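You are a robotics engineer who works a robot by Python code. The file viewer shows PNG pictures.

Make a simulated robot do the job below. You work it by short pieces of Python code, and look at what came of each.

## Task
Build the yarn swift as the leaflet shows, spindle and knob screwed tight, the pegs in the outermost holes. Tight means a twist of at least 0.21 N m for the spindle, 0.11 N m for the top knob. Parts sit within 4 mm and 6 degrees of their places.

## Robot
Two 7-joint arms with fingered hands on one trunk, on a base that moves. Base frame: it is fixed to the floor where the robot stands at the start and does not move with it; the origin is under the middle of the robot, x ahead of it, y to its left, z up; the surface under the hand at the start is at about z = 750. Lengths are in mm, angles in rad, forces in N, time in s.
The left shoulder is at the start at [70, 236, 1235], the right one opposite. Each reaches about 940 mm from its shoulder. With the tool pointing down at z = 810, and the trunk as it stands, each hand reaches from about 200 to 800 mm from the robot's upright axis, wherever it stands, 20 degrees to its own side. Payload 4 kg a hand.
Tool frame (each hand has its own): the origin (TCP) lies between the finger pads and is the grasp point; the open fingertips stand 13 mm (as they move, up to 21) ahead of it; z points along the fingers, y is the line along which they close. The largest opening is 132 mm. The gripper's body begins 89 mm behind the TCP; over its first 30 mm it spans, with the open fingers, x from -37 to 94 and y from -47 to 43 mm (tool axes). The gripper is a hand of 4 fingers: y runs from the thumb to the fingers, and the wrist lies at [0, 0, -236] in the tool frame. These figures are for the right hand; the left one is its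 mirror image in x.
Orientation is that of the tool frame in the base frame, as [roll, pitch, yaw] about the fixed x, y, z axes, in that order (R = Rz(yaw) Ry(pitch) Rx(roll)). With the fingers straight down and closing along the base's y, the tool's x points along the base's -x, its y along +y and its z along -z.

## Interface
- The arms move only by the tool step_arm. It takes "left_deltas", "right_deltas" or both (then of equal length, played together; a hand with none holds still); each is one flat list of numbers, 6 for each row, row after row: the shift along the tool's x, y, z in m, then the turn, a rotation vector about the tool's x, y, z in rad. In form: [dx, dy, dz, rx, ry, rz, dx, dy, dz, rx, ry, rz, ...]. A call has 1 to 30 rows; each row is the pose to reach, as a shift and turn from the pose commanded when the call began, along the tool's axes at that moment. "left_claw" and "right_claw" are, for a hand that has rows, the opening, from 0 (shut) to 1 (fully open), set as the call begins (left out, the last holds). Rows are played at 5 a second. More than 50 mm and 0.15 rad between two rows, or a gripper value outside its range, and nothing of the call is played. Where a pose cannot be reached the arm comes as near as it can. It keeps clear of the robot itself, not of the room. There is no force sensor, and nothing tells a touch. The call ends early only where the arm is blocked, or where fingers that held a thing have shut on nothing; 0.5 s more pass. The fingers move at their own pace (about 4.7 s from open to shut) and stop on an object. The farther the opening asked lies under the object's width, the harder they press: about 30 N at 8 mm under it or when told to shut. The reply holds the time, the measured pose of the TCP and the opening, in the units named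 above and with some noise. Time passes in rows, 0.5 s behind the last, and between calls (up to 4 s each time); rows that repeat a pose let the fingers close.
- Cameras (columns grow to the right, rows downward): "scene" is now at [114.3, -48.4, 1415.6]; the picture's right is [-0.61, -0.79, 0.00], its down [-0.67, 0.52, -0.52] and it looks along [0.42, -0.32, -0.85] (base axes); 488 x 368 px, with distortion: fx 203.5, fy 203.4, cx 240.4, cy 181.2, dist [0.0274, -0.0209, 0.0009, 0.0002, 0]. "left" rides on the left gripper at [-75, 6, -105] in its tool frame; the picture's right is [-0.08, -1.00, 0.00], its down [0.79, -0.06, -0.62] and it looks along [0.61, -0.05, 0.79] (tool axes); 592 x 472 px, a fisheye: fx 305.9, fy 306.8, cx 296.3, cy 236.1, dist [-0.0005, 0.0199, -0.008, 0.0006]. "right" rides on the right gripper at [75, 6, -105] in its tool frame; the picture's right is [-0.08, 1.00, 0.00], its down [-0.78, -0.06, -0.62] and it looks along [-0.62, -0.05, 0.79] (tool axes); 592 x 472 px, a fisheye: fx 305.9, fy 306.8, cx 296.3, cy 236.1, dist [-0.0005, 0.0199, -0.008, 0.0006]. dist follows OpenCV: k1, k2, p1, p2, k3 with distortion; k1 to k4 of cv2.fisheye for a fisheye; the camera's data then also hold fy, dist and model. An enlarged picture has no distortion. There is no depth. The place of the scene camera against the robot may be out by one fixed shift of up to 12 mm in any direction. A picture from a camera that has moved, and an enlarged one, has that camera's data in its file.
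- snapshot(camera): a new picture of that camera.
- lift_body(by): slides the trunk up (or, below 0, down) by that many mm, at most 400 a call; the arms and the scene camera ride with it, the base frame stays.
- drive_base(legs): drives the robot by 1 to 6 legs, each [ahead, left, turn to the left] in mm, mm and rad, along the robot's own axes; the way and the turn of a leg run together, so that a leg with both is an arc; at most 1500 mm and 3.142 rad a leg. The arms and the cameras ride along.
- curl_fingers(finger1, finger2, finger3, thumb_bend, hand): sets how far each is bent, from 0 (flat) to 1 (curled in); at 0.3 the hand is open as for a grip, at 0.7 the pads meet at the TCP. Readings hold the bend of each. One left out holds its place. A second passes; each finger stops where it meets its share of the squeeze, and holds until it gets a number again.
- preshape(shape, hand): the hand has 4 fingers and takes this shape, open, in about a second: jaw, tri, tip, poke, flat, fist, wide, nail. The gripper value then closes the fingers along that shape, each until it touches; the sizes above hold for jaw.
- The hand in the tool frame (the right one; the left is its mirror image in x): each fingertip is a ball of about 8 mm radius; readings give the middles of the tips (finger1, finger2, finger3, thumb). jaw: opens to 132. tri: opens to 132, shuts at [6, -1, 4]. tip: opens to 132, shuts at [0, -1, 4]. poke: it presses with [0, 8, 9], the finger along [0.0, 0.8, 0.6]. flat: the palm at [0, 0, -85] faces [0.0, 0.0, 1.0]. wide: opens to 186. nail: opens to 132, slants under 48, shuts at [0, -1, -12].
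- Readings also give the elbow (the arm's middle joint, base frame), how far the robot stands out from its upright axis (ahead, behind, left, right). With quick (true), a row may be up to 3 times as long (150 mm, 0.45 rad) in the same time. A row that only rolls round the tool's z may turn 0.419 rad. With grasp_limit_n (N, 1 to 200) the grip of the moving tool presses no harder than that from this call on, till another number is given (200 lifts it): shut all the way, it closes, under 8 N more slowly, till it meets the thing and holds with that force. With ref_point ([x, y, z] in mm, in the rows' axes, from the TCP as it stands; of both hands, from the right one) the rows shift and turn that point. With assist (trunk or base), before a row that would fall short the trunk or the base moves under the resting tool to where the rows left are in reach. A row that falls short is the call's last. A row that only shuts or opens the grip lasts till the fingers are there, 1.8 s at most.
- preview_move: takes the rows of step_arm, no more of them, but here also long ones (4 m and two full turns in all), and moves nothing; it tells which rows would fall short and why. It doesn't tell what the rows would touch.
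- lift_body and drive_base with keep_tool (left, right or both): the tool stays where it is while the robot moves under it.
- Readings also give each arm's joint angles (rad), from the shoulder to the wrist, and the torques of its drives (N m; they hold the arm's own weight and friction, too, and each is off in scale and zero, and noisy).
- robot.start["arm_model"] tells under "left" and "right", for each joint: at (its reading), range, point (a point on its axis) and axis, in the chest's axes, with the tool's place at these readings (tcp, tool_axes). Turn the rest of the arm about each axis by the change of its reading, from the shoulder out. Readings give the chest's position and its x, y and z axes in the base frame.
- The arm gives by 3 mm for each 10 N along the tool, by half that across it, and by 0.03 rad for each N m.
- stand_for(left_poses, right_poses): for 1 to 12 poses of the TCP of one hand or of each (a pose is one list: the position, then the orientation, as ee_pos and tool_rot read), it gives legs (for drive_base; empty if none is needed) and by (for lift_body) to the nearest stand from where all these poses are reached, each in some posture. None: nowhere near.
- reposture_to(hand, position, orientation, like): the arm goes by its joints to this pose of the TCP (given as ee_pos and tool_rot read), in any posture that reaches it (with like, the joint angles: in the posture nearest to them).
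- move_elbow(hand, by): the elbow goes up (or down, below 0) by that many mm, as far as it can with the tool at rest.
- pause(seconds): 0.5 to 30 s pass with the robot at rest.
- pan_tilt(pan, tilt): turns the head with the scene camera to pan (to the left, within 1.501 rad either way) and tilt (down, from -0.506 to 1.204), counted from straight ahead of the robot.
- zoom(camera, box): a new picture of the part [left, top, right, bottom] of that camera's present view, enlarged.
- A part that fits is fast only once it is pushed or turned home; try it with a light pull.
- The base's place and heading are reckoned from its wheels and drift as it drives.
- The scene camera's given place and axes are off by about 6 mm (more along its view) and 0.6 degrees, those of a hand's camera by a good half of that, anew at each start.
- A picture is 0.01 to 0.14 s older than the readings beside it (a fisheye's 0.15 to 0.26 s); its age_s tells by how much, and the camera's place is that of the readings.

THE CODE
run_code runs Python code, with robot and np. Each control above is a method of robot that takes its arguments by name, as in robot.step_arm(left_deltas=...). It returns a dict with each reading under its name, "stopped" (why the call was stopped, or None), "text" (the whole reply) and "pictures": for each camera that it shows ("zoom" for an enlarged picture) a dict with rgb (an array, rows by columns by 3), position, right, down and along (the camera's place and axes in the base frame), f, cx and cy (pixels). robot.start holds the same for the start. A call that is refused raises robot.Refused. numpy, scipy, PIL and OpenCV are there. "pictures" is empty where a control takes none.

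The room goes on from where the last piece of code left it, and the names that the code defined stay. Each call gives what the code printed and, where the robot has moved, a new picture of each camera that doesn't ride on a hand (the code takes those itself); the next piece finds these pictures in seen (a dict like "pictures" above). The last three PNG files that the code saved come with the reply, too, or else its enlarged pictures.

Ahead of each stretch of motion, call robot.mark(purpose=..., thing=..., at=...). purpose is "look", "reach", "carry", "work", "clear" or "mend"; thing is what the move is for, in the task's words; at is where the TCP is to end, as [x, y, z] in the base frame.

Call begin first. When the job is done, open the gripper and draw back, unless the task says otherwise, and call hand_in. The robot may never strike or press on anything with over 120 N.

Request:
begin()

```text
The code runs in /workdir/runs/start0.
clock: 0.0
left_ee_pos: [485.3, -6.1, 1037.3]
left_tool_rot: [3.141, -0.001, 3.14]
left_finger_gap: 132.1
left_shape: jaw
left_bend: [0.3, 0.3, 0.3, 0.3]
left_fingertips: [[-22.9, 73.5, 5.8], [0.0, 74.0, 5.2], [23.1, 73.7, 5.6], [0.1, -76.0, 3.9]]
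left_joint angles: [1.967, 0.18, -1.712, 1.679, -1.461, 0.379, -1.648]
left_joint torques: [20.48, 2.83, 6.69, -3.67, 0.03, 0.02, 0.12]
left_elbow: [393.7, 269.7, 1365.0]
right_ee_pos: [431.2, -532.7, 1002.8]
right_tool_rot: [3.14, -0.002, 3.141]
right_finger_gap: 131.9
right_shape: jaw
right_bend: [0.3, 0.3, 0.3, 0.3]
right_fingertips: [[23.1, 74.5, 5.5], [-0.2, 73.9, 4.6], [-22.5, 73.8, 4.8], [-0.8, -75.2, 4.1]]
right_joint angles: [-0.283, 2.077, 0.065, 1.789, -1.213, 0.417, 0.386]
right_joint torques: [10.58, 16.11, 6.42, -2.76, 0.05, 0.07, 0.11]
right_elbow: [147.8, -536.8, 1388.6]
trunk travel left (down, up): [-714.0, 226.0]
robot x, y, heading: [2.0, -0.1, 0.003]
stands out: [586.0, 288.0, 326.0, 620.0]
chest position: [2.7, 0.0, 1234.8]
chest axes: [[1.0, -0.0001, -0.0018], [0.0001, 1.0, 0.0005], [0.0018, -0.0005, 1.0]]
head pan, tilt: [-0.656, 1.016]
at 0 s; pictures: scene
```

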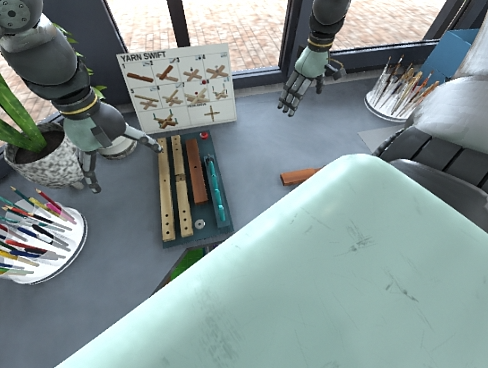

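```python
from PIL import Image
import cv2, json
print(robot.start.keys())
def save(p,name,scale=1):
    im=Image.fromarray(np.asarray(p['rgb']).astype(np.uint8))
    if scale!=1: im=im.resize((int(im.width*scale),int(im.height*scale)),Image.LANCZOS)
    im.save(name)
z1=robot.zoom(camera='scene',box=[110,35,245,140])
print(z1['text'])
p=z1['pictures']['zoom'];print({k:v for k,v in p.items() if k!='rgb'}, p['rgb'].shape)
save(p,'leaf.png')
z2=robot.zoom(camera='scene',box=[120,120,290,255]); save(z2['pictures']['zoom'],'tray.png')
print(robot.start['arm_model'])
```

```text
dict_keys(['stopped', 'text', 'clock', 'left_ee_pos', 'left_tool_rot', 'left_finger_gap', 'left_shape', 'left_bend', 'left_fingertips', 'left_joint angles', 'left_joint torques', 'left_elbow', 'right_ee_pos', 'right_tool_rot', 'right_finger_gap', 'right_shape', 'right_bend', 'right_fingertips', 'right_joint angles', 'right_joint torques', 'right_elbow', 'trunk travel left (down, up)', 'robot x, y, heading', 'stands out', 'chest position', 'chest axes', 'head pan, tilt', 'pictures', 'arm_model'])
3.56 times; it has an f, cx and cy of its own
{'position': array([ 114.3,  -48.4, 1415.6]), 'right': array([-6.107e-01, -7.918e-01,  7.000e-04]), 'down': array([-0.6742,  0.5196, -0.5249]), 'along': array([ 0.4153, -0.321 , -0.8512]), 'f': 725.1, 'cx': 466.6, 'cy': 518.5, 'age_s': 0.045} (372, 488, 3)
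{'left': {'at': [1.96681, 0.17959, -1.71164, 1.6797, -1.46032, 0.37909, -1.64811], 'range': [[-1.15192, 2.96706], [-0.40143, 2.56563], [-2.56563, 2.56563], [0.03491, 2.51327], [-1.46608, 1.46608], [-2.00713, 2.00713], [-3.00197, 3.00197]], 'point': [[67.8, 162.9, 0.1], [67.8, 236.2, 0.1], [162.3, 254.8, 39.8], [389.7, 267.7, 130.6], [451.7, -6.8, 113.8], [480.8, -4.6, 41.0], [480.9, -4.7, -14.0]], 'axis': [[0.0, -1.0, 0.0005], [-0.3875, 0.0005, 0.9219], [-0.9071, -0.1788, -0.3811], [0.3605, 0.1377, -0.9225], [-0.9253, -0.0719, -0.3723], [-0.0771, 0.997, -0.0008], [-0.0025, 0.0006, 1.0]], 'slides': [False, False, False, False, False, False, False], 'tcp': [481.4, -4.8, -195.3], 'tool_axes': [[-1.0, 0.0, -0.0025], [0.0, 1.0, -0.0006], [0.0025, -0.0006, -1.0]]}, 'right': {'at': [-0.28362, 2.07694, 0.06528, 1.78966, -1.21231, 0.41731, 0.38607], 'range': [[-1.15192, 2.96706], [-0.40143, 2.56563], [-2.56563, 2.56563], [0.03491, 2.51327], [-1.46608, 1.46608], [-2.00713, 2.00713], [-3.00197, 3.00197]], 'point': [[67.8, -161.6, 0.3], [67.8, -234.9, 0.3], [81.8, -326.0, 48.9], [145.2, -537.6, 155.3], [414.3, -502.4, 78.8], [426.4, -531.9, 7.1], [426.5, -531.9, -47.9]], 'axis': [[0.0, -1.0, 0.0005], [-0.9606, 0.0001, 0.2781], [0.1348, -0.8743, 0.4662], [0.18, 0.4843, 0.8562], [0.3431, -0.8467, 0.4067], [0.9264, 0.3765, 0.0021], [0.0025, -0.0006, -1.0]], 'slides': [False, False, False, False, False, False, False], 'tcp': [427.0, -532.0, -229.2], 'tool_axes': [[-1.0, 0.0001, -0.0025], [0.0001, 1.0, -0.0006], [0.0025, -0.0006, -1.0]]}}
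at 0 s; pictures: leaf.png, tray.png
```

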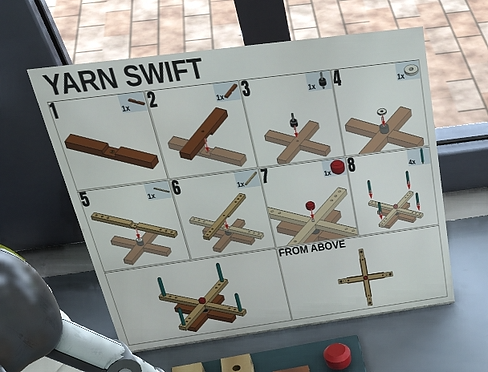

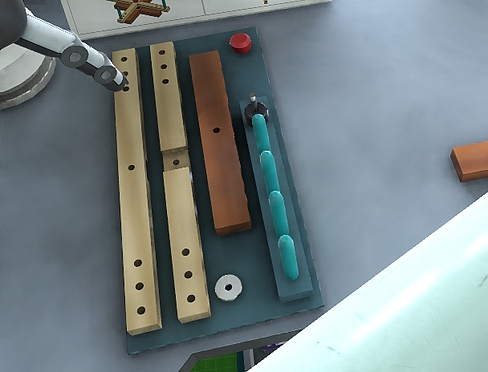

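```python
def zoom(cam,box,name=None,scale=2):
    p=robot.zoom(camera=cam,box=[int(b) for b in box])['pictures']['zoom']
    if name: save(p,name,scale)
    return p
a=zoom('scene',[118,53,178,98]);b=zoom('scene',[172,45,232,90])
c=zoom('scene',[124,78,184,123]);d=zoom('scene',[176,72,236,117])
im=np.vstack([np.hstack([a['rgb'][:360],b['rgb'][:360]]),np.hstack([c['rgb'][:360],d['rgb'][:360]])])
Image.fromarray(im).resize((1464,1080),Image.LANCZOS).save('leaf.png')
L0=robot.snapshot(camera='left')['pictures']['left'];R0=robot.snapshot(camera='right')['pictures']['right']
save(L0,'l.png',1.5);save(R0,'r.png',1.5)
print({k:v for k,v in L0.items() if k!='rgb'})
print({k:v for k,v in R0.items() if k!='rgb'})
```

```text
{'position': array([ 5.5940e+02, -5.0000e-01,  1.1438e+03]), 'right': array([ 7.76e-02, -9.97e-01, -5.00e-04]), 'down': array([-0.784 , -0.0614,  0.6177]), 'along': array([-0.6159, -0.0475, -0.7864]), 'f': 305.9, 'cx': 296.3, 'cy': 236.1, 'fy': 306.8, 'dist': array([-0.0005,  0.0199, -0.008 ,  0.0006]), 'model': 'fisheye', 'age_s': 0.228}
{'position': array([ 355.2, -527.1, 1107.1]), 'right': array([0.0788, 0.9969, 0.0015]), 'down': array([ 0.7851, -0.0629,  0.6161]), 'along': array([ 0.6143, -0.0474, -0.7876]), 'f': 305.9, 'cx': 296.3, 'cy': 236.1, 'fy': 306.8, 'dist': array([-0.0005,  0.0199, -0.008 ,  0.0006]), 'model': 'fisheye', 'age_s': 0.161}
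at 0 s; pictures: leaf.png, l.png, r.png
```

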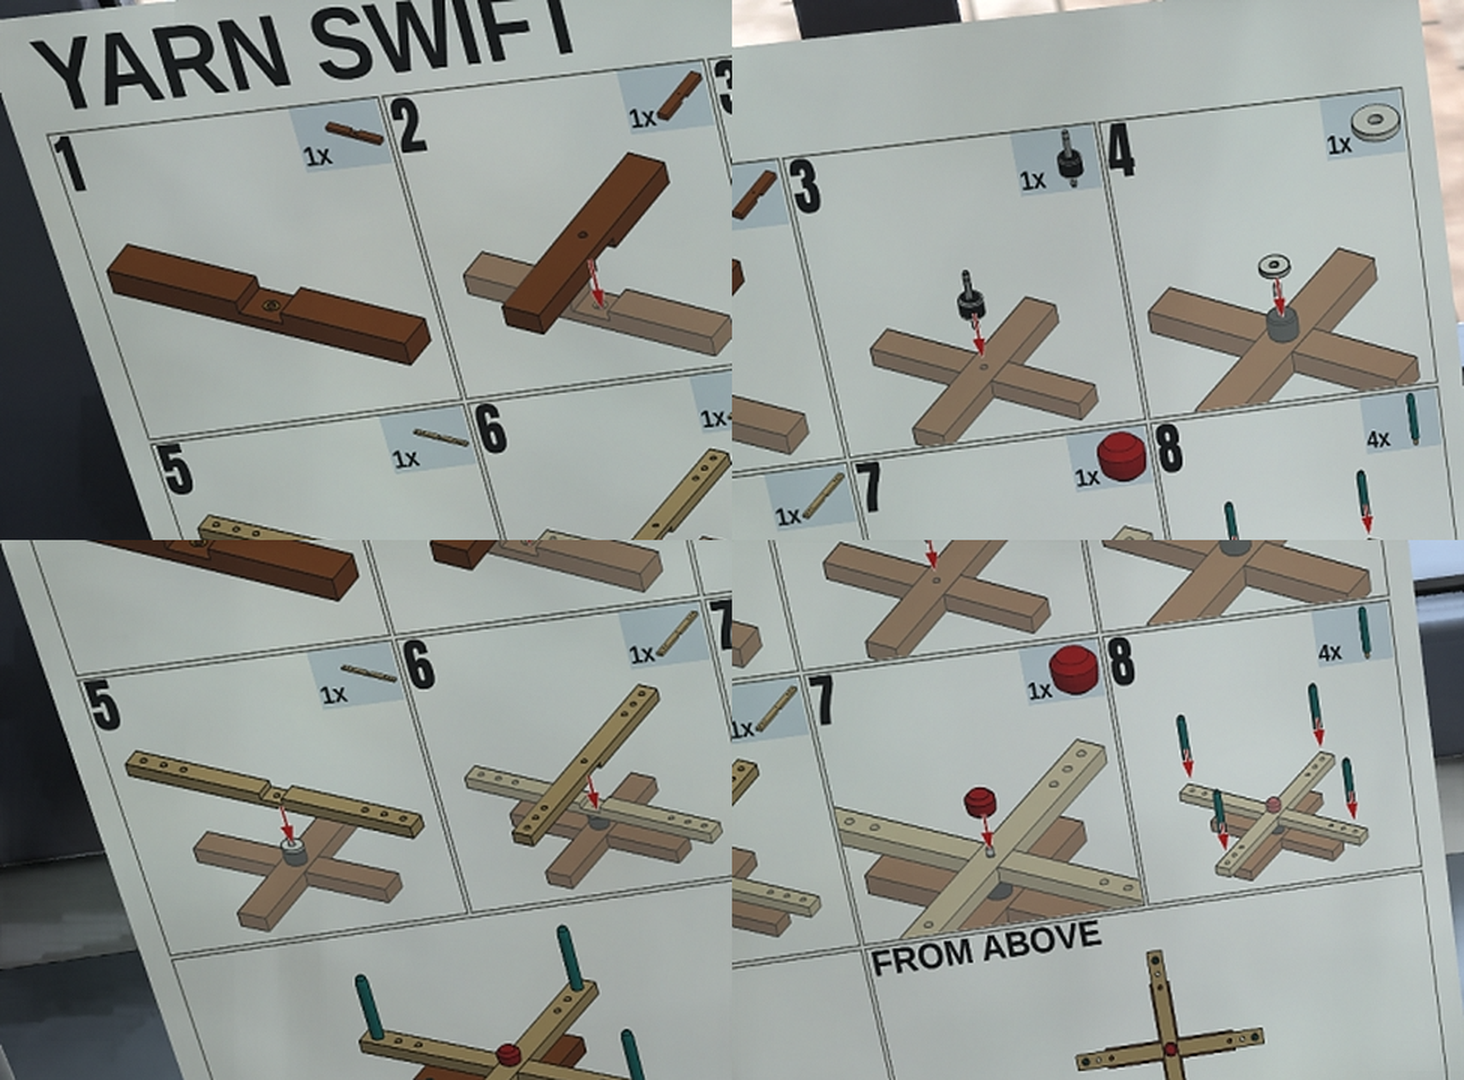

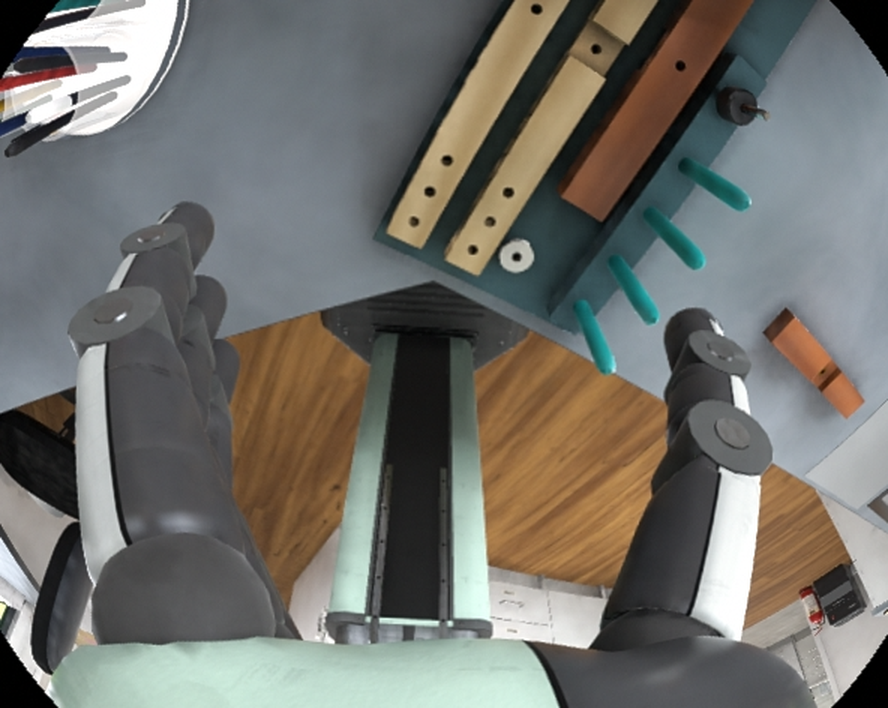

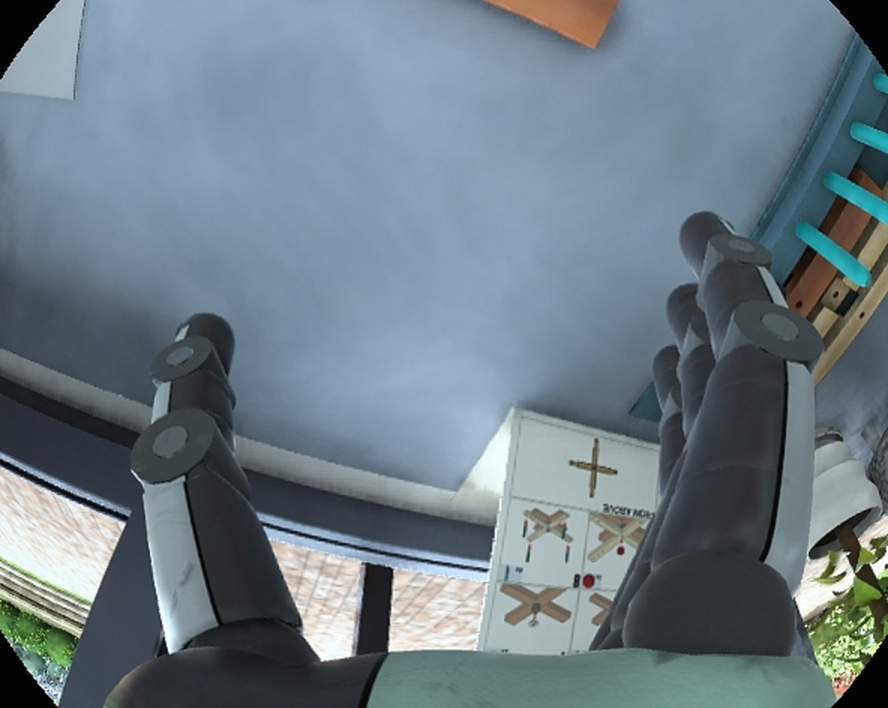

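```python
from scipy.spatial.transform import Rotation as Rot
from PIL import ImageDraw
np.set_printoptions(precision=2,suppress=True,linewidth=160)
def camR(p): 
    M=np.array([p['right'],p['down'],p['along']],float).T
    U,S,Vt=np.linalg.svd(M); return U@Vt
def camK(p): return np.array([[p['f'],0,p['cx']],[0,p.get('fy',p['f']),p['cy']],[0,0,1]],float)
def ray(p,uv):
    uv=np.array(uv,float).reshape(-1,1,2);K=camK(p)
    if p.get('model')=='fisheye': n=cv2.fisheye.undistortPoints(uv,K,np.array(p['dist'],float))
    else: n=cv2.undistortPoints(uv,K,np.array(p.get('dist',np.zeros(5)),float))
    n=n.reshape(-1,2); d=np.c_[n,np.ones(len(n))]@camR(p).T
    d/=np.linalg.norm(d,axis=1,keepdims=True)
    return d
def onz(p,uv,z):
    d=ray(p,uv);o=np.array(p['position'],float)
    r=o+d*((z-o[2])/d[:,2])[:,None]
    return r[0] if np.ndim(uv)==1 else r
def proj(p,X):
    X1=np.array(X,float).reshape(-1,3);c=(X1-np.array(p['position']))@camR(p);K=camK(p)
    if p.get('model')=='fisheye':
        r=np.hypot(c[:,0],c[:,1]);th=np.arctan2(r,c[:,2]);k=p['dist']
        td=th*(1+k[0]*th**2+k[1]*th**4+k[2]*th**6+k[3]*th**8)
        n=c[:,:2]*(td/np.maximum(r,1e-9))[:,None]
    else:
        n=c[:,:2]/np.maximum(c[:,2:],1e-3)
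        if 'dist' in p:
            k1,k2,p1,p2,k3=p['dist'];r2=np.minimum((n**2).sum(1),3);x,y=n.T
            s=1+k1*r2+k2*r2**2+k3*r2**3
            n=np.c_[x*s+2*p1*x*y+p2*(r2+2*x*x),y*s+p1*(r2+2*y*y)+2*p2*x*y]
    uv=n*[K[0,0],K[1,1]]+[K[0,2],K[1,2]]
    return uv[0] if np.ndim(X)==1 else uv
def ortho(p,xr,yr,z,s=1.0,grid=50):
    # picture: up = +x, left = +y
    xs=np.arange(xr[1],xr[0],-1/s);ys=np.arange(yr[1],yr[0],-1/s)
    Y,X=np.meshgrid(ys,xs);uv=proj(p,np.c_[X.ravel(),Y.ravel(),np.full(X.size,z)]).astype(np.float32)
    im=cv2.remap(np.asarray(p['rgb']),uv[:,0].reshape(X.shape),uv[:,1].reshape(X.shape),cv2.INTER_CUBIC)
    im=Image.fromarray(im);d=ImageDraw.Draw(im,'RGBA')
    if grid:
        for x in np.arange(np.ceil(xr[0]/grid)*grid,xr[1],grid):
            v=(xr[1]-x)*s;d.line([0,v,im.width,v],fill=(255,255,0,70));d.text((2,v),str(int(x)),fill=(255,255,0))
        for y in np.arange(np.ceil(yr[0]/grid)*grid,yr[1],grid):
            u=(yr[1]-y)*s;d.line([u,0,u,im.height],fill=(255,255,0,70));d.text((u+2,2),str(int(y)),fill=(255,255,0))
    return im
def tri(obs):
    A=np.zeros((3,3));b=np.zeros(3);ls=[]
    for p,uv in obs:
        d=ray(p,uv)[0];o=np.array(p['position'],float);M=np.eye(3)-np.outer(d,d);A+=M;b+=M@o;ls.append((M,o))
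    X=np.linalg.solve(A,b);return X,[round(float(np.linalg.norm(M@(X-o))),1) for M,o in ls]
S0=robot.snapshot(camera='scene')['pictures']['scene']
print({k:v for k,v in S0.items() if k!='rgb'})
ims=[ortho(p,(-100,900),(-900,400),750,0.8,100) for p in (S0,L0,R0)]
for i,m in enumerate(ims): m.save(f'o{i}.png')
```

```text
{'position': array([ 114.3,  -48.4, 1415.6]), 'right': array([-0.61, -0.79,  0.  ]), 'down': array([-0.67,  0.52, -0.52]), 'along': array([ 0.42, -0.32, -0.85]), 'f': 203.5, 'cx': 240.4, 'cy': 181.2, 'fy': 203.4, 'dist': array([ 0.03, -0.02,  0.  ,  0.  ,  0.  ]), 'model': 'radial', 'age_s': 0.045}
at 0 s; pictures: o0.png, o1.png, o2.png
```

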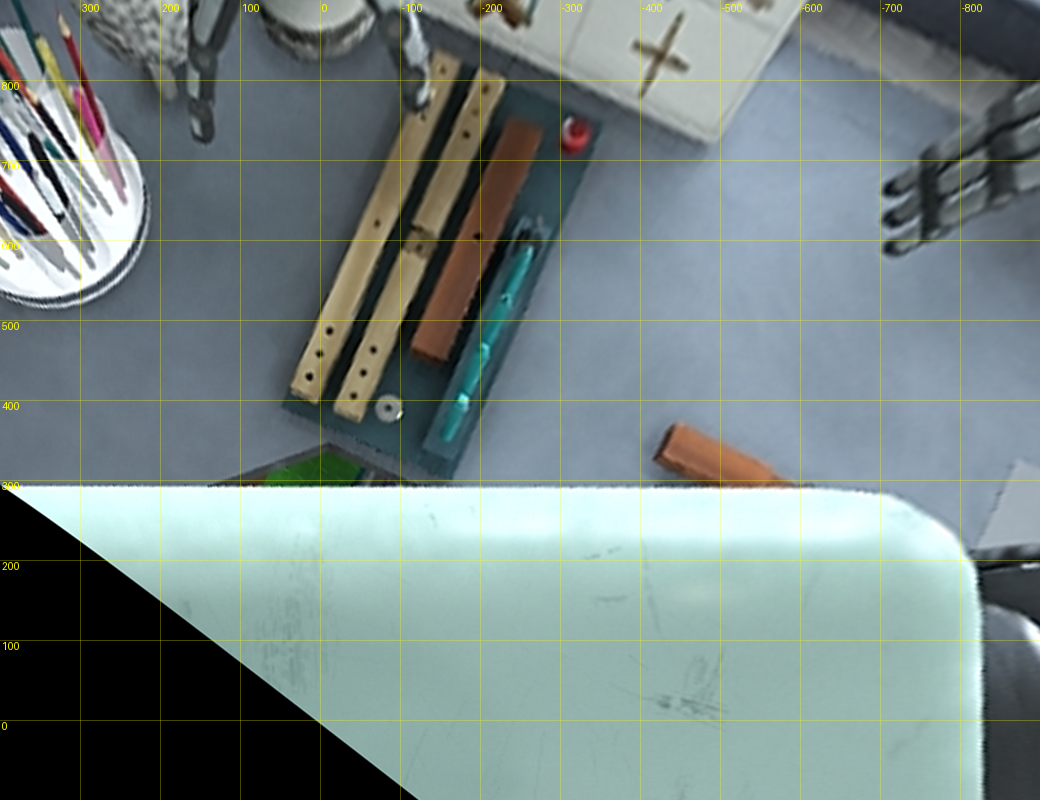

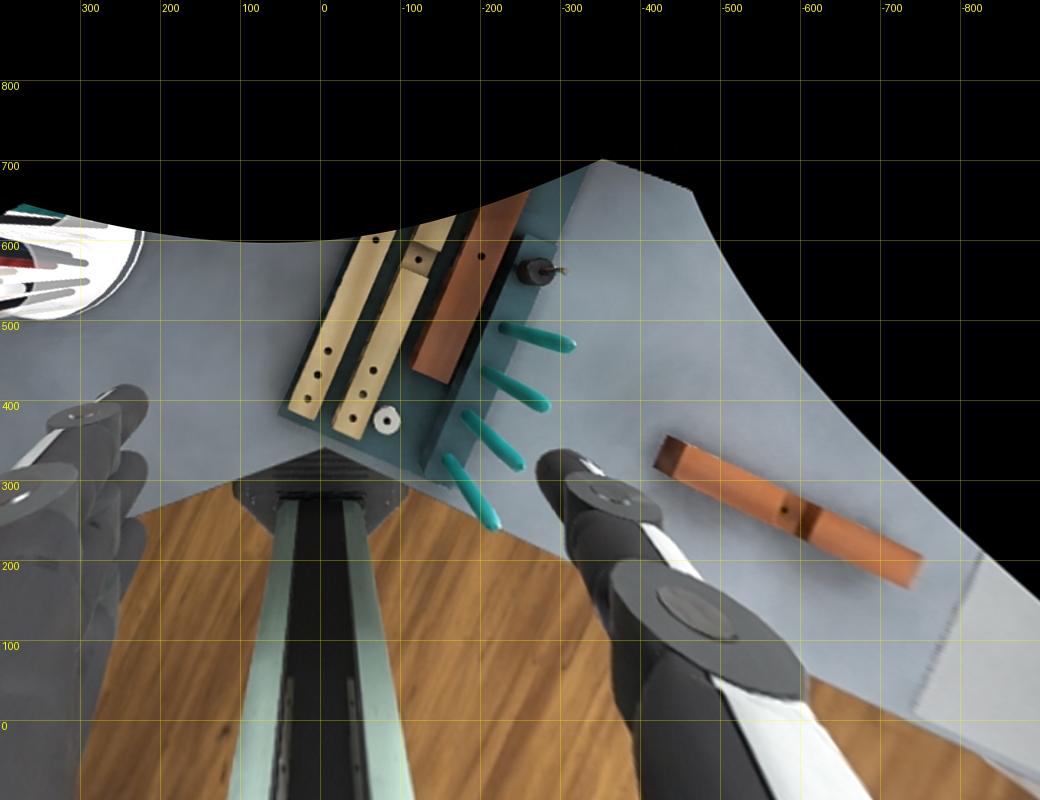

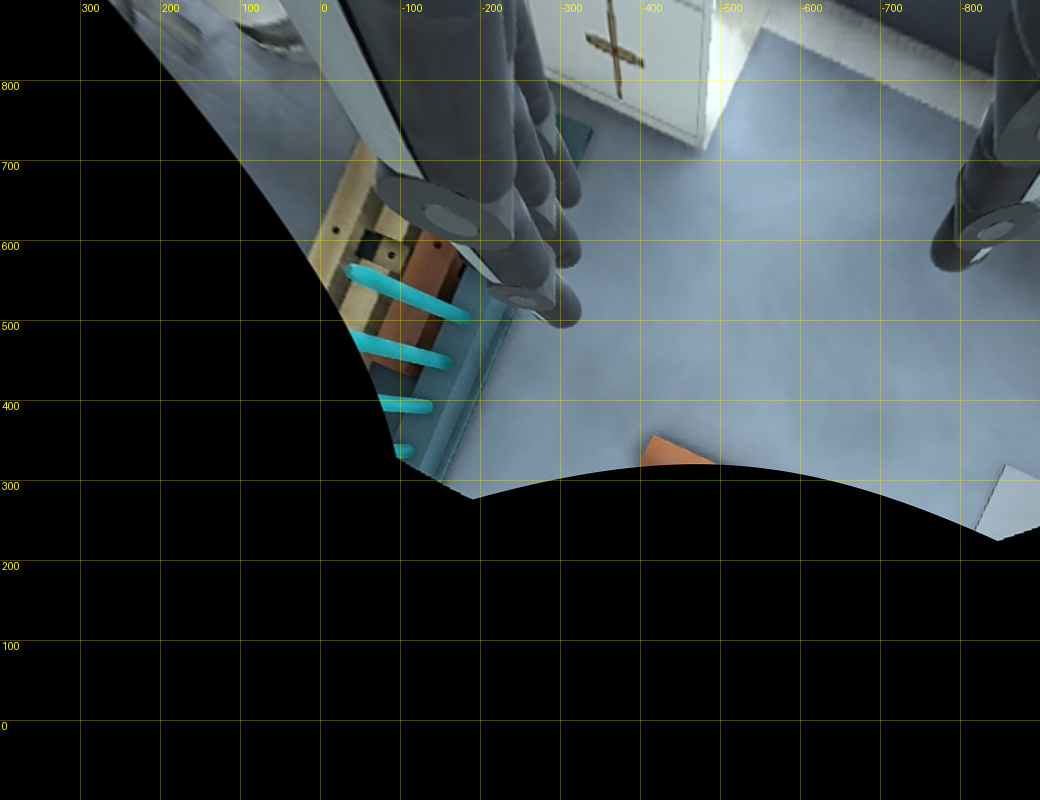

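```python
def sheet(ps,name,cols=2,scale=1.0):
    ims=[Image.fromarray(np.asarray(p['rgb'])) if isinstance(p,dict) else p for p in ps]
    w=max(i.width for i in ims);h=max(i.height for i in ims);rows=(len(ims)+cols-1)//cols
    S=Image.new('RGB',(w*cols,h*rows))
    for k,i in enumerate(ims): S.paste(i,((k%cols)*w,(k//cols)*h))
    if scale!=1: S=S.resize((int(S.width*scale),int(S.height*scale)),Image.LANCZOS)
    S.save(name)
zl1=zoom('left',[445,30,545,110]);zl2=zoom('left',[295,130,395,210]);zl3=zoom('left',[490,200,590,280]);zl4=zoom('left',[360,90,560,250])
for p in (zl1,zl2,zl3,zl4): print({k:v for k,v in p.items() if k!='rgb'},p['rgb'].shape)
sheet([zl1,zl2,zl3,zl4],'a.png')
zs1=zoom('scene',[175,120,235,165]);zs2=zoom('scene',[140,230,240,305]);zr1=zoom('right',[492,100,592,200]);zr2=zoom('right',[310,0,430,60])
sheet([zs1,zs2,zr1,zr2],'b.png')
a=zoom('scene',[140,100,200,140]);b=zoom('scene',[185,95,240,135])
sheet([a,b],'c.png',scale=1.5)
```

```text
{'position': array([ 559.4,   -0.5, 1143.8]), 'right': array([ 0.08, -1.  , -0.  ]), 'down': array([-0.78, -0.06,  0.62]), 'along': array([-0.62, -0.05, -0.79]), 'f': 786.9, 'cx': -442.8, 'cy': 910.5, 'age_s': 0.228} (592, 592, 3)
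{'position': array([ 559.4,   -0.5, 1143.8]), 'right': array([ 0.08, -1.  , -0.  ]), 'down': array([-0.78, -0.06,  0.62]), 'along': array([-0.62, -0.05, -0.79]), 'f': 1675.2, 'cx': 7.3, 'cy': 680.5, 'age_s': 0.228} (592, 592, 3)
{'position': array([ 559.4,   -0.5, 1143.8]), 'right': array([ 0.08, -1.  , -0.  ]), 'down': array([-0.78, -0.06,  0.62]), 'along': array([-0.62, -0.05, -0.79]), 'f': 867.8, 'cx': -635.2, 'cy': 279.3, 'age_s': 0.228} (592, 592, 3)
{'position': array([ 559.4,   -0.5, 1143.8]), 'right': array([ 0.08, -1.  , -0.  ]), 'down': array([-0.78, -0.06,  0.62]), 'along': array([-0.62, -0.05, -0.79]), 'f': 549.8, 'cx': -116.4, 'cy': 474.8, 'age_s': 0.228} (592, 592, 3)
at 0 s; pictures: a.png, b.png, c.png
```

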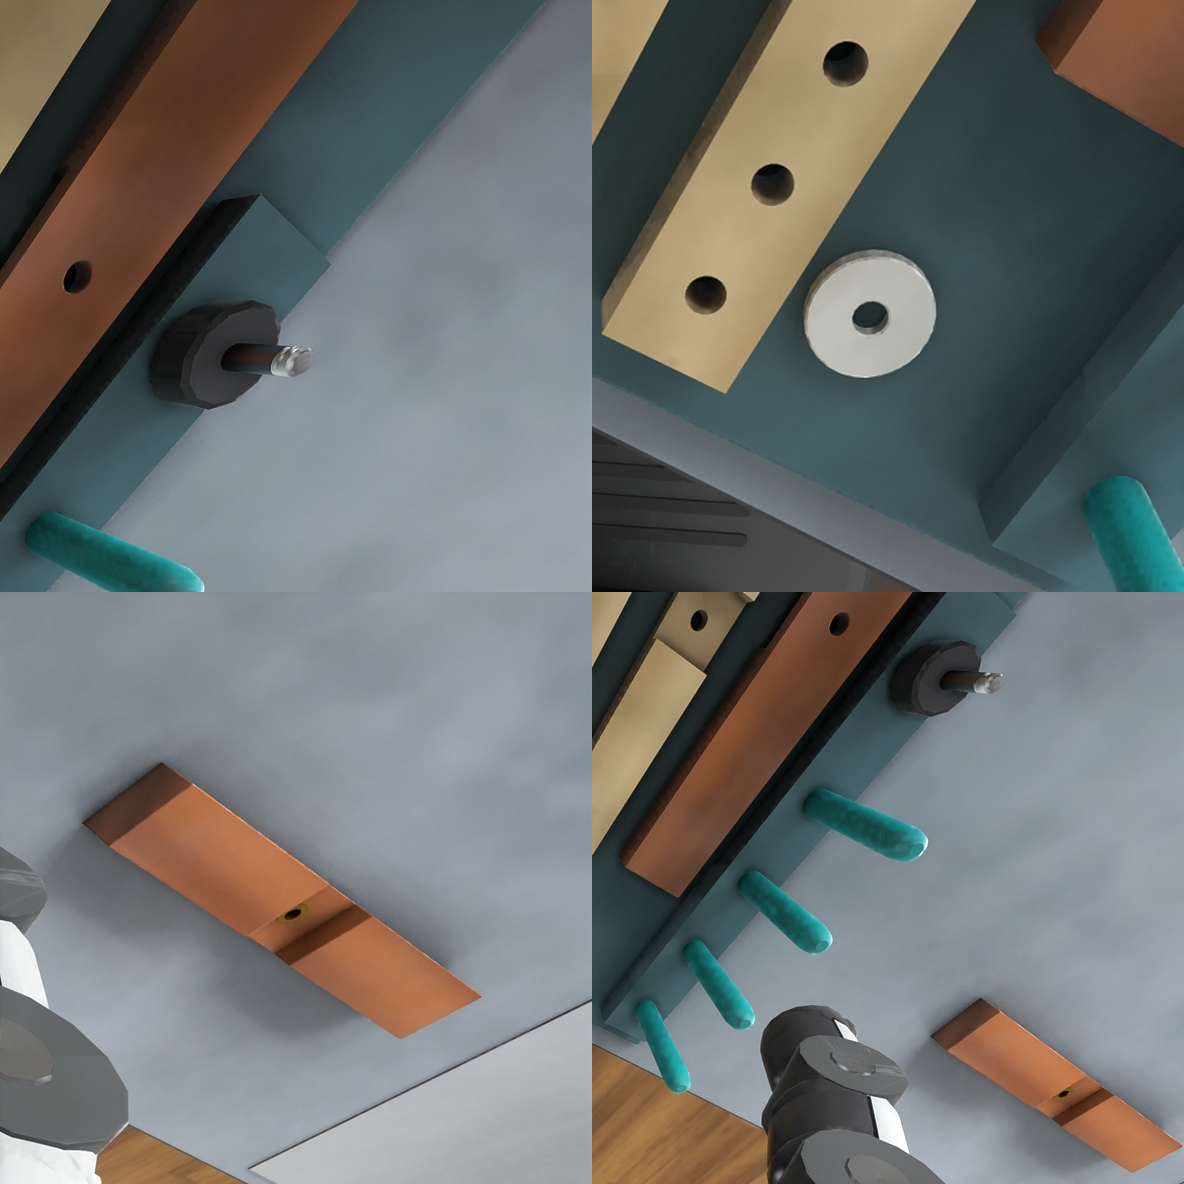

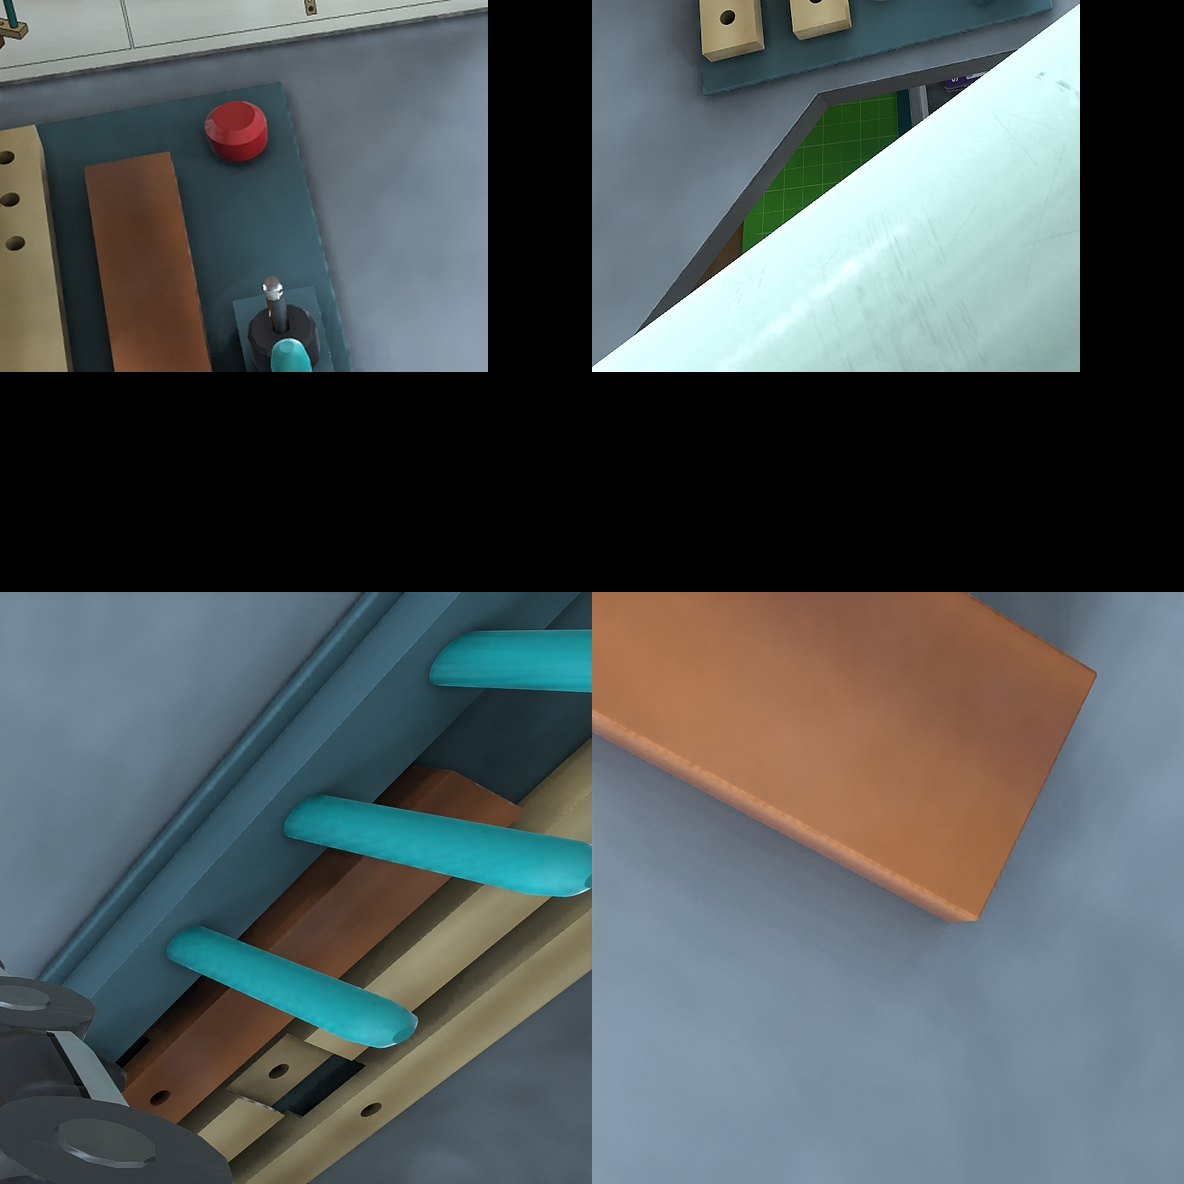

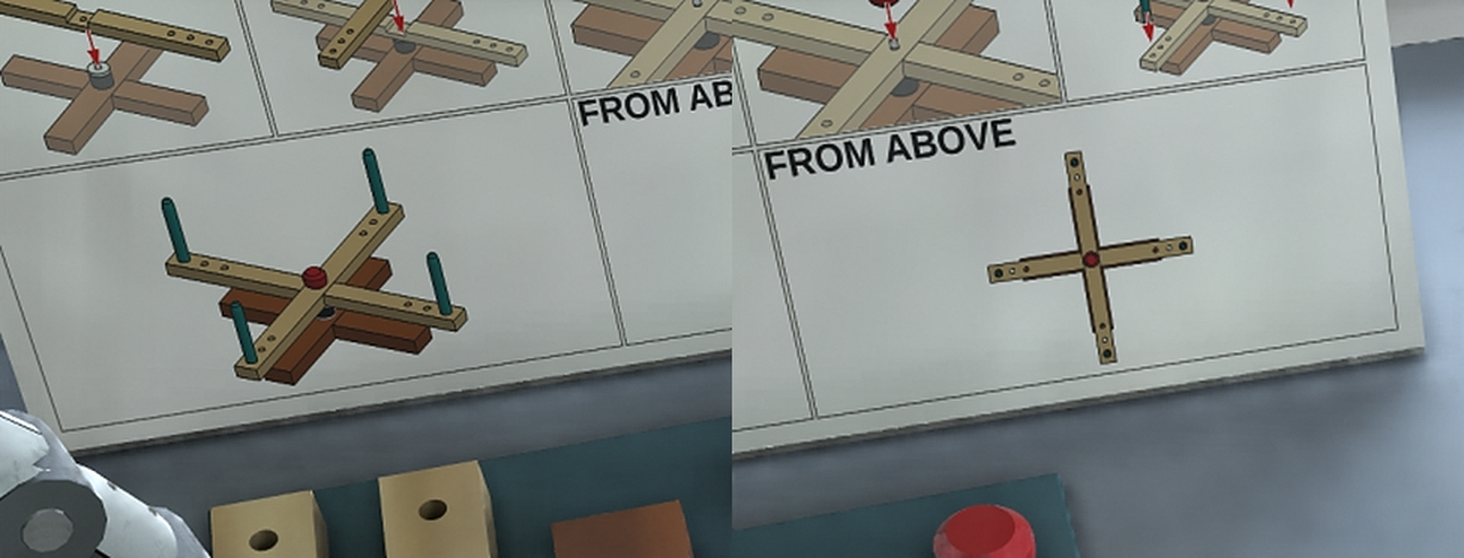

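```python
T=z2['pictures']['zoom']
F={'a1_h3':[(T,(185,252)),(zl2,(253,63))],'a1_h2':[(T,(188,275)),(zl2,(180,184))],'a1_h1':[(T,(191,298)),(zl2,(114,294))],
'washer':[(T,(228,287)),(zl2,(278,318))],'b2':[(T,(216,130)),(zl1,(77,277)),(zr1,(160,505))],'b2LR':[(zl1,(77,277)),(zr1,(160,505))],
'sp_top':[(zs1,(272,282)),(zl1,(303,361))],'a1c':[(T,(176,162)),(zl4,(107,28)),(zr1,(278,479))],'a1cLR':[(zl4,(107,28)),(zr1,(278,479))],
'a2c':[(T,(131,167)),(zr1,(371,517)),(L0,(537/1.5,9/1.5))],
'p1':[(zs1,(291,345)),(zl4,(327,255)),(zr1,(402,436))],'p2':[(T,(266,153)),(zl4,(231,350))],'p3':[(T,(275,194)),(zl4,(152,428))],'p4':[(T,(285,238)),(zl4,(88,495))],
'b1_c1':[(zl3,(194,212)),(zr2,(386,327))],'b1_c2':[(zl3,(112,255)),(zr2,(505,82))]}
P0={}
for k,o in F.items():
    P0[k],e=tri(o);print(k,P0[k],e)
for z in (776,780):
    print(z,onz(zl3,[(194,212),(112,255),(482,404),(401,446),(372,325),(293,370)],z))
    print(onz(zr2,[(386,327),(505,82)],z))
print('table',onz(zl3,[(161,171),(82,231)],750))
print('knob',onz(zs1,(235,115),780))
print('edge',onz(L0,[(434/1.5,282/1.5),(660/1.5,397/1.5),(790/1.5,472/1.5)],750))
```

```text
a1_h3 [446.15 -63.88 778.99] [1.8, 1.8]
a1_h2 [418.22 -52.08 778.73] [1.8, 1.8]
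a1_h1 [390.99 -40.56 779.56] [2.1, 2.1]
washer [381.57 -82.6  766.04] [1.9, 1.9]
b2 [ 574.7  -185.15  785.86] [3.3, 3.6, 4.1]
b2LR [ 575.07 -182.72  784.54] [3.2, 3.2]
sp_top [ 561.33 -245.5   831.65] [1.5, 1.5]
a1c [ 571.34 -117.86  773.44] [3.2, 3.6, 3.9]
a1cLR [ 571.7  -115.41  772.1 ] [3.1, 3.1]
a2c [593.44 -65.87 783.28] [3.2, 4.2, 3.7]
p1 [ 492.52 -215.37  878.19] [3.9, 5.2, 6.3]
p2 [ 446.66 -195.69  874.28] [2.0, 2.0]
p3 [ 395.54 -173.02  874.48] [2.5, 2.5]
p4 [ 344.35 -150.62  876.94] [3.0, 3.0]
b1_c1 [ 355.24 -425.52  787.55] [1.1, 1.1]
b1_c2 [ 319.96 -407.07  782.08] [2.2, 2.2]
776 [[ 347.52 -439.05  776.  ]
 [ 318.32 -414.07  776.  ]
 [ 228.31 -706.18  776.  ]
 [ 188.61 -688.22  776.  ]
 [ 282.96 -589.32  776.  ]
 [ 246.38 -570.88  776.  ]]
[[ 356.29 -422.29  776.  ]
 [ 317.2  -403.9   776.  ]]
780 [[ 349.82 -434.28  780.  ]
 [ 320.94 -409.57  780.  ]
 [ 231.91 -698.5   780.  ]
 [ 192.64 -680.74  780.  ]
 [ 285.96 -582.91  780.  ]
 [ 249.79 -564.67  780.  ]]
[[ 356.28 -423.56  780.  ]
 [ 317.65 -405.39  780.  ]]
table [[ 355.74 -435.6   750.  ]
 [ 315.75 -416.76  750.  ]]
knob [ 708.6  -310.22  780.  ]
edge [[ 339.48   -7.15  750.  ]
 [ 203.06 -305.47  750.  ]
 [  23.75 -687.53  750.  ]]
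at 0 s; pictures: none, as the robot has not moved
```

```python
from scipy.optimize import least_squares
AM=robot.start['arm_model']
def fk(h,q,pts=False):
    m=AM[h];R=np.eye(3);t=np.zeros(3);P=[]
    for i in range(7):
        a=np.array(m['axis'][i],float);a/=np.linalg.norm(a);p=np.array(m['point'][i],float)
        P.append(R@p+t)
        Ri=Rot.from_rotvec(a*(q[i]-m['at'][i])).as_matrix()
        t=R@(p-Ri@p)+t;R=R@Ri
    pos=R@np.array(m['tcp'])+t;Rt=R@np.array(m['tool_axes'],float).T
    return (pos,Rt,np.array(P)) if pts else (pos,Rt)
def Rz(a): return Rot.from_euler('z',a).as_matrix()
RD=np.diag([-1.,1,-1])
def down(yaw_deg): return Rz(np.radians(yaw_deg))@RD
def eul(R): return Rot.from_matrix(R).as_euler('xyz')
def ik(h,pos,R,q0,w=0.3):
    rg=np.array(AM[h]['range'])
    def f(q):
        p,Rt=fk(h,q);return np.r_[p-pos,300*Rot.from_matrix(Rt@R.T).as_rotvec(),w*(q-q0)]
    s=least_squares(f,np.clip(q0,rg[:,0]+1e-3,rg[:,1]-1e-3),bounds=(rg[:,0],rg[:,1]))
    return s.x,np.linalg.norm(s.fun[:6])
A0=np.array([272,-560.])
U=np.array([np.cos(np.radians(-25)),np.sin(np.radians(-25))]);V=np.array([-U[1],U[0]])
pl={'b2':[575,-184,790],'sp':[561,-243,810],'wa':[381,-83,776],'a1':[571,-116,785],'a2':[593,-65,785],'kn':[708,-310,785],'p4':[344,-150,870],'A':[*A0,800],'Ahi':[*A0,920],
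'hf':[*(A0+195*U),950],'hr':[*(A0-195*V),950],'hn':[*(A0-195*U),920]}
r=robot.stand_for(left_poses=[list(map(float,p))+list(map(float,eul(down(-24)))) for p in pl.values()],right_poses=[[*map(float,A0-120*V),790.]+list(map(float,eul(down(65))))])
print(r['text'])
for (cu,cv,hd,dz) in [(5,-258,-45,0),(20,-270,-40,0),(20,-270,-40,-60)]:
    C=cu*U+cv*V;Rb=Rz(np.radians(hd));print('stand',C,hd,dz)
    for k,p in pl.items():
        pc=Rb.T@(np.array(p)-[*C,1235+dz])
        q,e=ik('left',pc,Rb.T@down(-24),np.array([1.2,0.6,-1.2,1.3,-0.9,0.4,-1.0]))
        print('  ',k,pc,q,round(e,1),fk('left',q,True)[2][3])
```

```text
legs: None
by: None
stand [-104.5  -235.94] -45 0
   b2 [ 443.75  517.21 -445.  ] [ 1.2   1.31 -1.52  1.56 -1.26 -0.09 -2.54] 0.0 [180.54 563.53 -42.21]
   sp [ 475.57  465.59 -425.  ] [ 1.28  1.2  -1.54  1.59 -1.34 -0.11 -2.41] 0.0 [215.68 549.2  -42.48]
   wa [ 235.16  451.45 -459.  ] [ 0.83  1.74 -1.53  2.26 -0.93 -0.32 -2.37] 0.0 [ 47.17 583.78  20.22]
   a1 [ 392.84  562.46 -450.  ] [ 1.08  1.46 -1.46  1.6  -1.19 -0.07 -2.64] 0.0 [131.96 577.65 -30.53]
   a2 [ 372.34  614.08 -450.  ] [ 1.04  1.51 -1.45  1.5  -1.16 -0.   -2.79] 0.0 [115.54 580.88 -23.67]
   kn [ 626.9   522.16 -450.  ] [ 1.57  0.6  -2.54  0.7  -0.82  0.68 -2.4 ] 0.0 [364.6  417.76 -24.34]
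   p4 [ 256.37  377.91 -365.  ] [ 1.95  1.66 -2.17  2.51 -1.47 -0.19 -1.92] 4.0 [ 69.84 584.48 -18.27]
   A [ 495.37   37.08 -435.  ] [ 1.44  0.26 -1.77  1.55 -1.33 -0.12 -1.48] 0.0 [407.66 295.24 -51.5 ]
   Ahi [ 495.37   37.08 -315.  ] [ 1.66  0.29 -1.69  1.69 -1.47  0.07 -1.38] 0.0 [408.75 304.82  26.48]
   hf [ 678.61  103.78 -285.  ] [ 1.81  0.02 -2.19  0.81 -1.28  0.59 -1.97] 0.0 [409.76 217.44  66.12]
   hr [ 562.07 -146.16 -285.  ] [ 1.82 -0.4  -2.04  0.81 -1.3   0.56 -1.54] 1.2 [370.34  74.72  63.63]
   hn [ 312.13  -29.61 -315.  ] [ 1.66  0.08 -1.65  2.15 -1.47  0.03 -0.7 ] 0.0 [415.44 231.54  27.91]
stand [ -95.98 -253.16] -40 0
   b2 [ 469.55  484.27 -445.  ] [ 1.26  1.22 -1.58  1.54 -1.27 -0.1  -2.55] 0.0 [209.82 551.48 -45.47]
   sp [ 496.75  430.08 -425.  ] [ 1.33  1.11 -1.59  1.57 -1.34 -0.1  -2.41] 0.0 [244.16 534.01 -42.96]
   wa [ 256.01  436.94 -459.  ] [ 0.86  1.67 -1.51  2.24 -1.01 -0.33 -2.38] 0.0 [ 66.26 584.95   3.81]
   a1 [ 422.78  533.79 -450.  ] [ 1.15  1.37 -1.5   1.58 -1.23 -0.09 -2.66] 0.0 [160.79 570.06 -39.11]
   a2 [ 406.85  587.   -450.  ] [ 1.13  1.42 -1.5   1.48 -1.2  -0.03 -2.81] 0.0 [144.31 574.8  -33.74]
   kn [ 652.42  473.24 -450.  ] [ 1.57  0.5  -2.57  0.68 -0.8   0.71 -2.38] 0.0 [380.87 387.7  -26.  ]
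   p4 [ 270.74  361.84 -365.  ] [ 0.26  1.54 -0.48  2.51 -1.47 -0.19 -1.92] 2.0 [101.3  582.91 -17.57]
   A [ 479.13    1.48 -435.  ] [ 1.44  0.17 -1.79  1.54 -1.33 -0.12 -1.49] 0.0 [411.72 265.34 -50.17]
   Ahi [ 479.13    1.48 -315.  ] [ 1.66  0.2  -1.68  1.68 -1.47  0.07 -1.39] 0.0 [413.4  275.11  26.45]
   hf [ 667.48   51.95 -285.  ] [ 1.83 -0.08 -2.23  0.82 -1.22  0.65 -1.94] 0.0 [405.46 184.82  70.75]
   hr [ 529.6  -186.88 -285.  ] [ 1.75 -0.4  -1.81  0.85 -1.42  0.32 -1.6 ] 12.2 [372.    72.37  47.72]
   hn [ 290.77  -48.99 -315.  ] [ 1.66 -0.   -1.64  2.15 -1.47  0.03 -0.71] 0.0 [413.92 203.41  27.9 ]
stand [ -95.98 -253.16] -40 -60
   b2 [ 469.55  484.27 -385.  ] [ 1.31  1.26 -1.46  1.61 -1.44 -0.08 -2.52] 0.0 [200.6  557.19 -31.16]
   sp [ 496.75  430.08 -365.  ] [ 1.46  1.14 -1.58  1.64 -1.47 -0.05 -2.37] 0.0 [239.1  539.39 -19.41]
   wa [ 256.01  436.94 -399.  ] [ 0.96  1.76 -1.4   2.36 -1.18 -0.22 -2.3 ] 0.0 [ 41.76 583.13  24.67]
   a1 [ 422.78  533.79 -390.  ] [ 1.2   1.41 -1.39  1.65 -1.4  -0.07 -2.63] 0.0 [148.82 574.5  -25.08]
   a2 [ 406.85  587.   -390.  ] [ 1.17  1.47 -1.37  1.54 -1.38 -0.03 -2.8 ] 0.0 [130.77 578.67 -19.74]
   kn [ 652.42  473.24 -390.  ] [ 1.7   0.55 -2.51  0.78 -0.96  0.67 -2.47] 0.0 [374.56 401.46  15.48]
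   p4 [ 270.74  361.84 -305.  ] [ 2.5   1.44 -2.57  2.51 -1.47  0.05 -1.84] 24.2 [126.95 578.06  35.75]
   A [ 479.13    1.48 -375.  ] [ 1.53  0.19 -1.72  1.62 -1.42 -0.04 -1.43] 0.0 [414.35 272.02 -16.45]
   Ahi [ 479.13    1.48 -255.  ] [ 1.81  0.2  -1.69  1.71 -1.47  0.22 -1.36] 0.0 [405.16 275.63  79.36]
   hf [ 667.48   51.95 -225.  ] [ 1.97 -0.1  -2.34  0.86 -1.19  0.82 -1.9 ] 0.0 [392.55 178.15 113.28]
   hr [ 529.6  -186.88 -225.  ] [ 1.93 -0.4  -1.9   0.91 -1.37  0.54 -1.54] 13.4 [359.3   73.13 100.5 ]
   hn [ 290.77  -48.99 -255.  ] [ 1.8   0.02 -1.54  2.18 -1.47  0.21 -0.68] 0.0 [406.23 210.06  80.27]
at 0 s; pictures: scene
```

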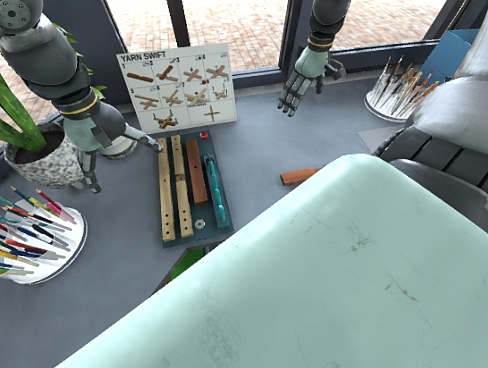

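```python
np.set_printoptions(precision=4)
for i in range(4):
    r=robot.snapshot(camera='left');p=r['pictures']['left']
    print(p['position'],p['right'],p['along'],r.get('left_ee_pos'),r.get('left_tool_rot'),r.get('left_joint torques'))
print(r['text'])
np.set_printoptions(precision=2)
a=zoom('left',[480,230,592,350]);b=zoom('scene',[340,10,488,170]);c=zoom('right',[0,0,140,280]);d=zoom('left',[190,170,390,330])
sheet([a,b,c,d],'a.png')
print(onz(S0,(390,115),750),onz(S0,(430,75),750))
```

```text
[ 559.4   -0.5 1143.8] [ 0.0776 -0.997  -0.0005] [-0.6159 -0.0475 -0.7864] None None None
[ 559.4   -0.5 1143.8] [ 0.0776 -0.997  -0.0005] [-0.6159 -0.0475 -0.7864] None None None
[ 559.4   -0.5 1143.8] [ 0.0776 -0.997  -0.0005] [-0.6159 -0.0475 -0.7864] None None None
[ 559.4   -0.5 1143.8] [ 0.0776 -0.997  -0.0005] [-0.6159 -0.0475 -0.7864] None None None
taken
[  298.2 -1090.2   750. ] [  344.89 -1578.93   750.  ]
at 0 s; pictures: a.png
```

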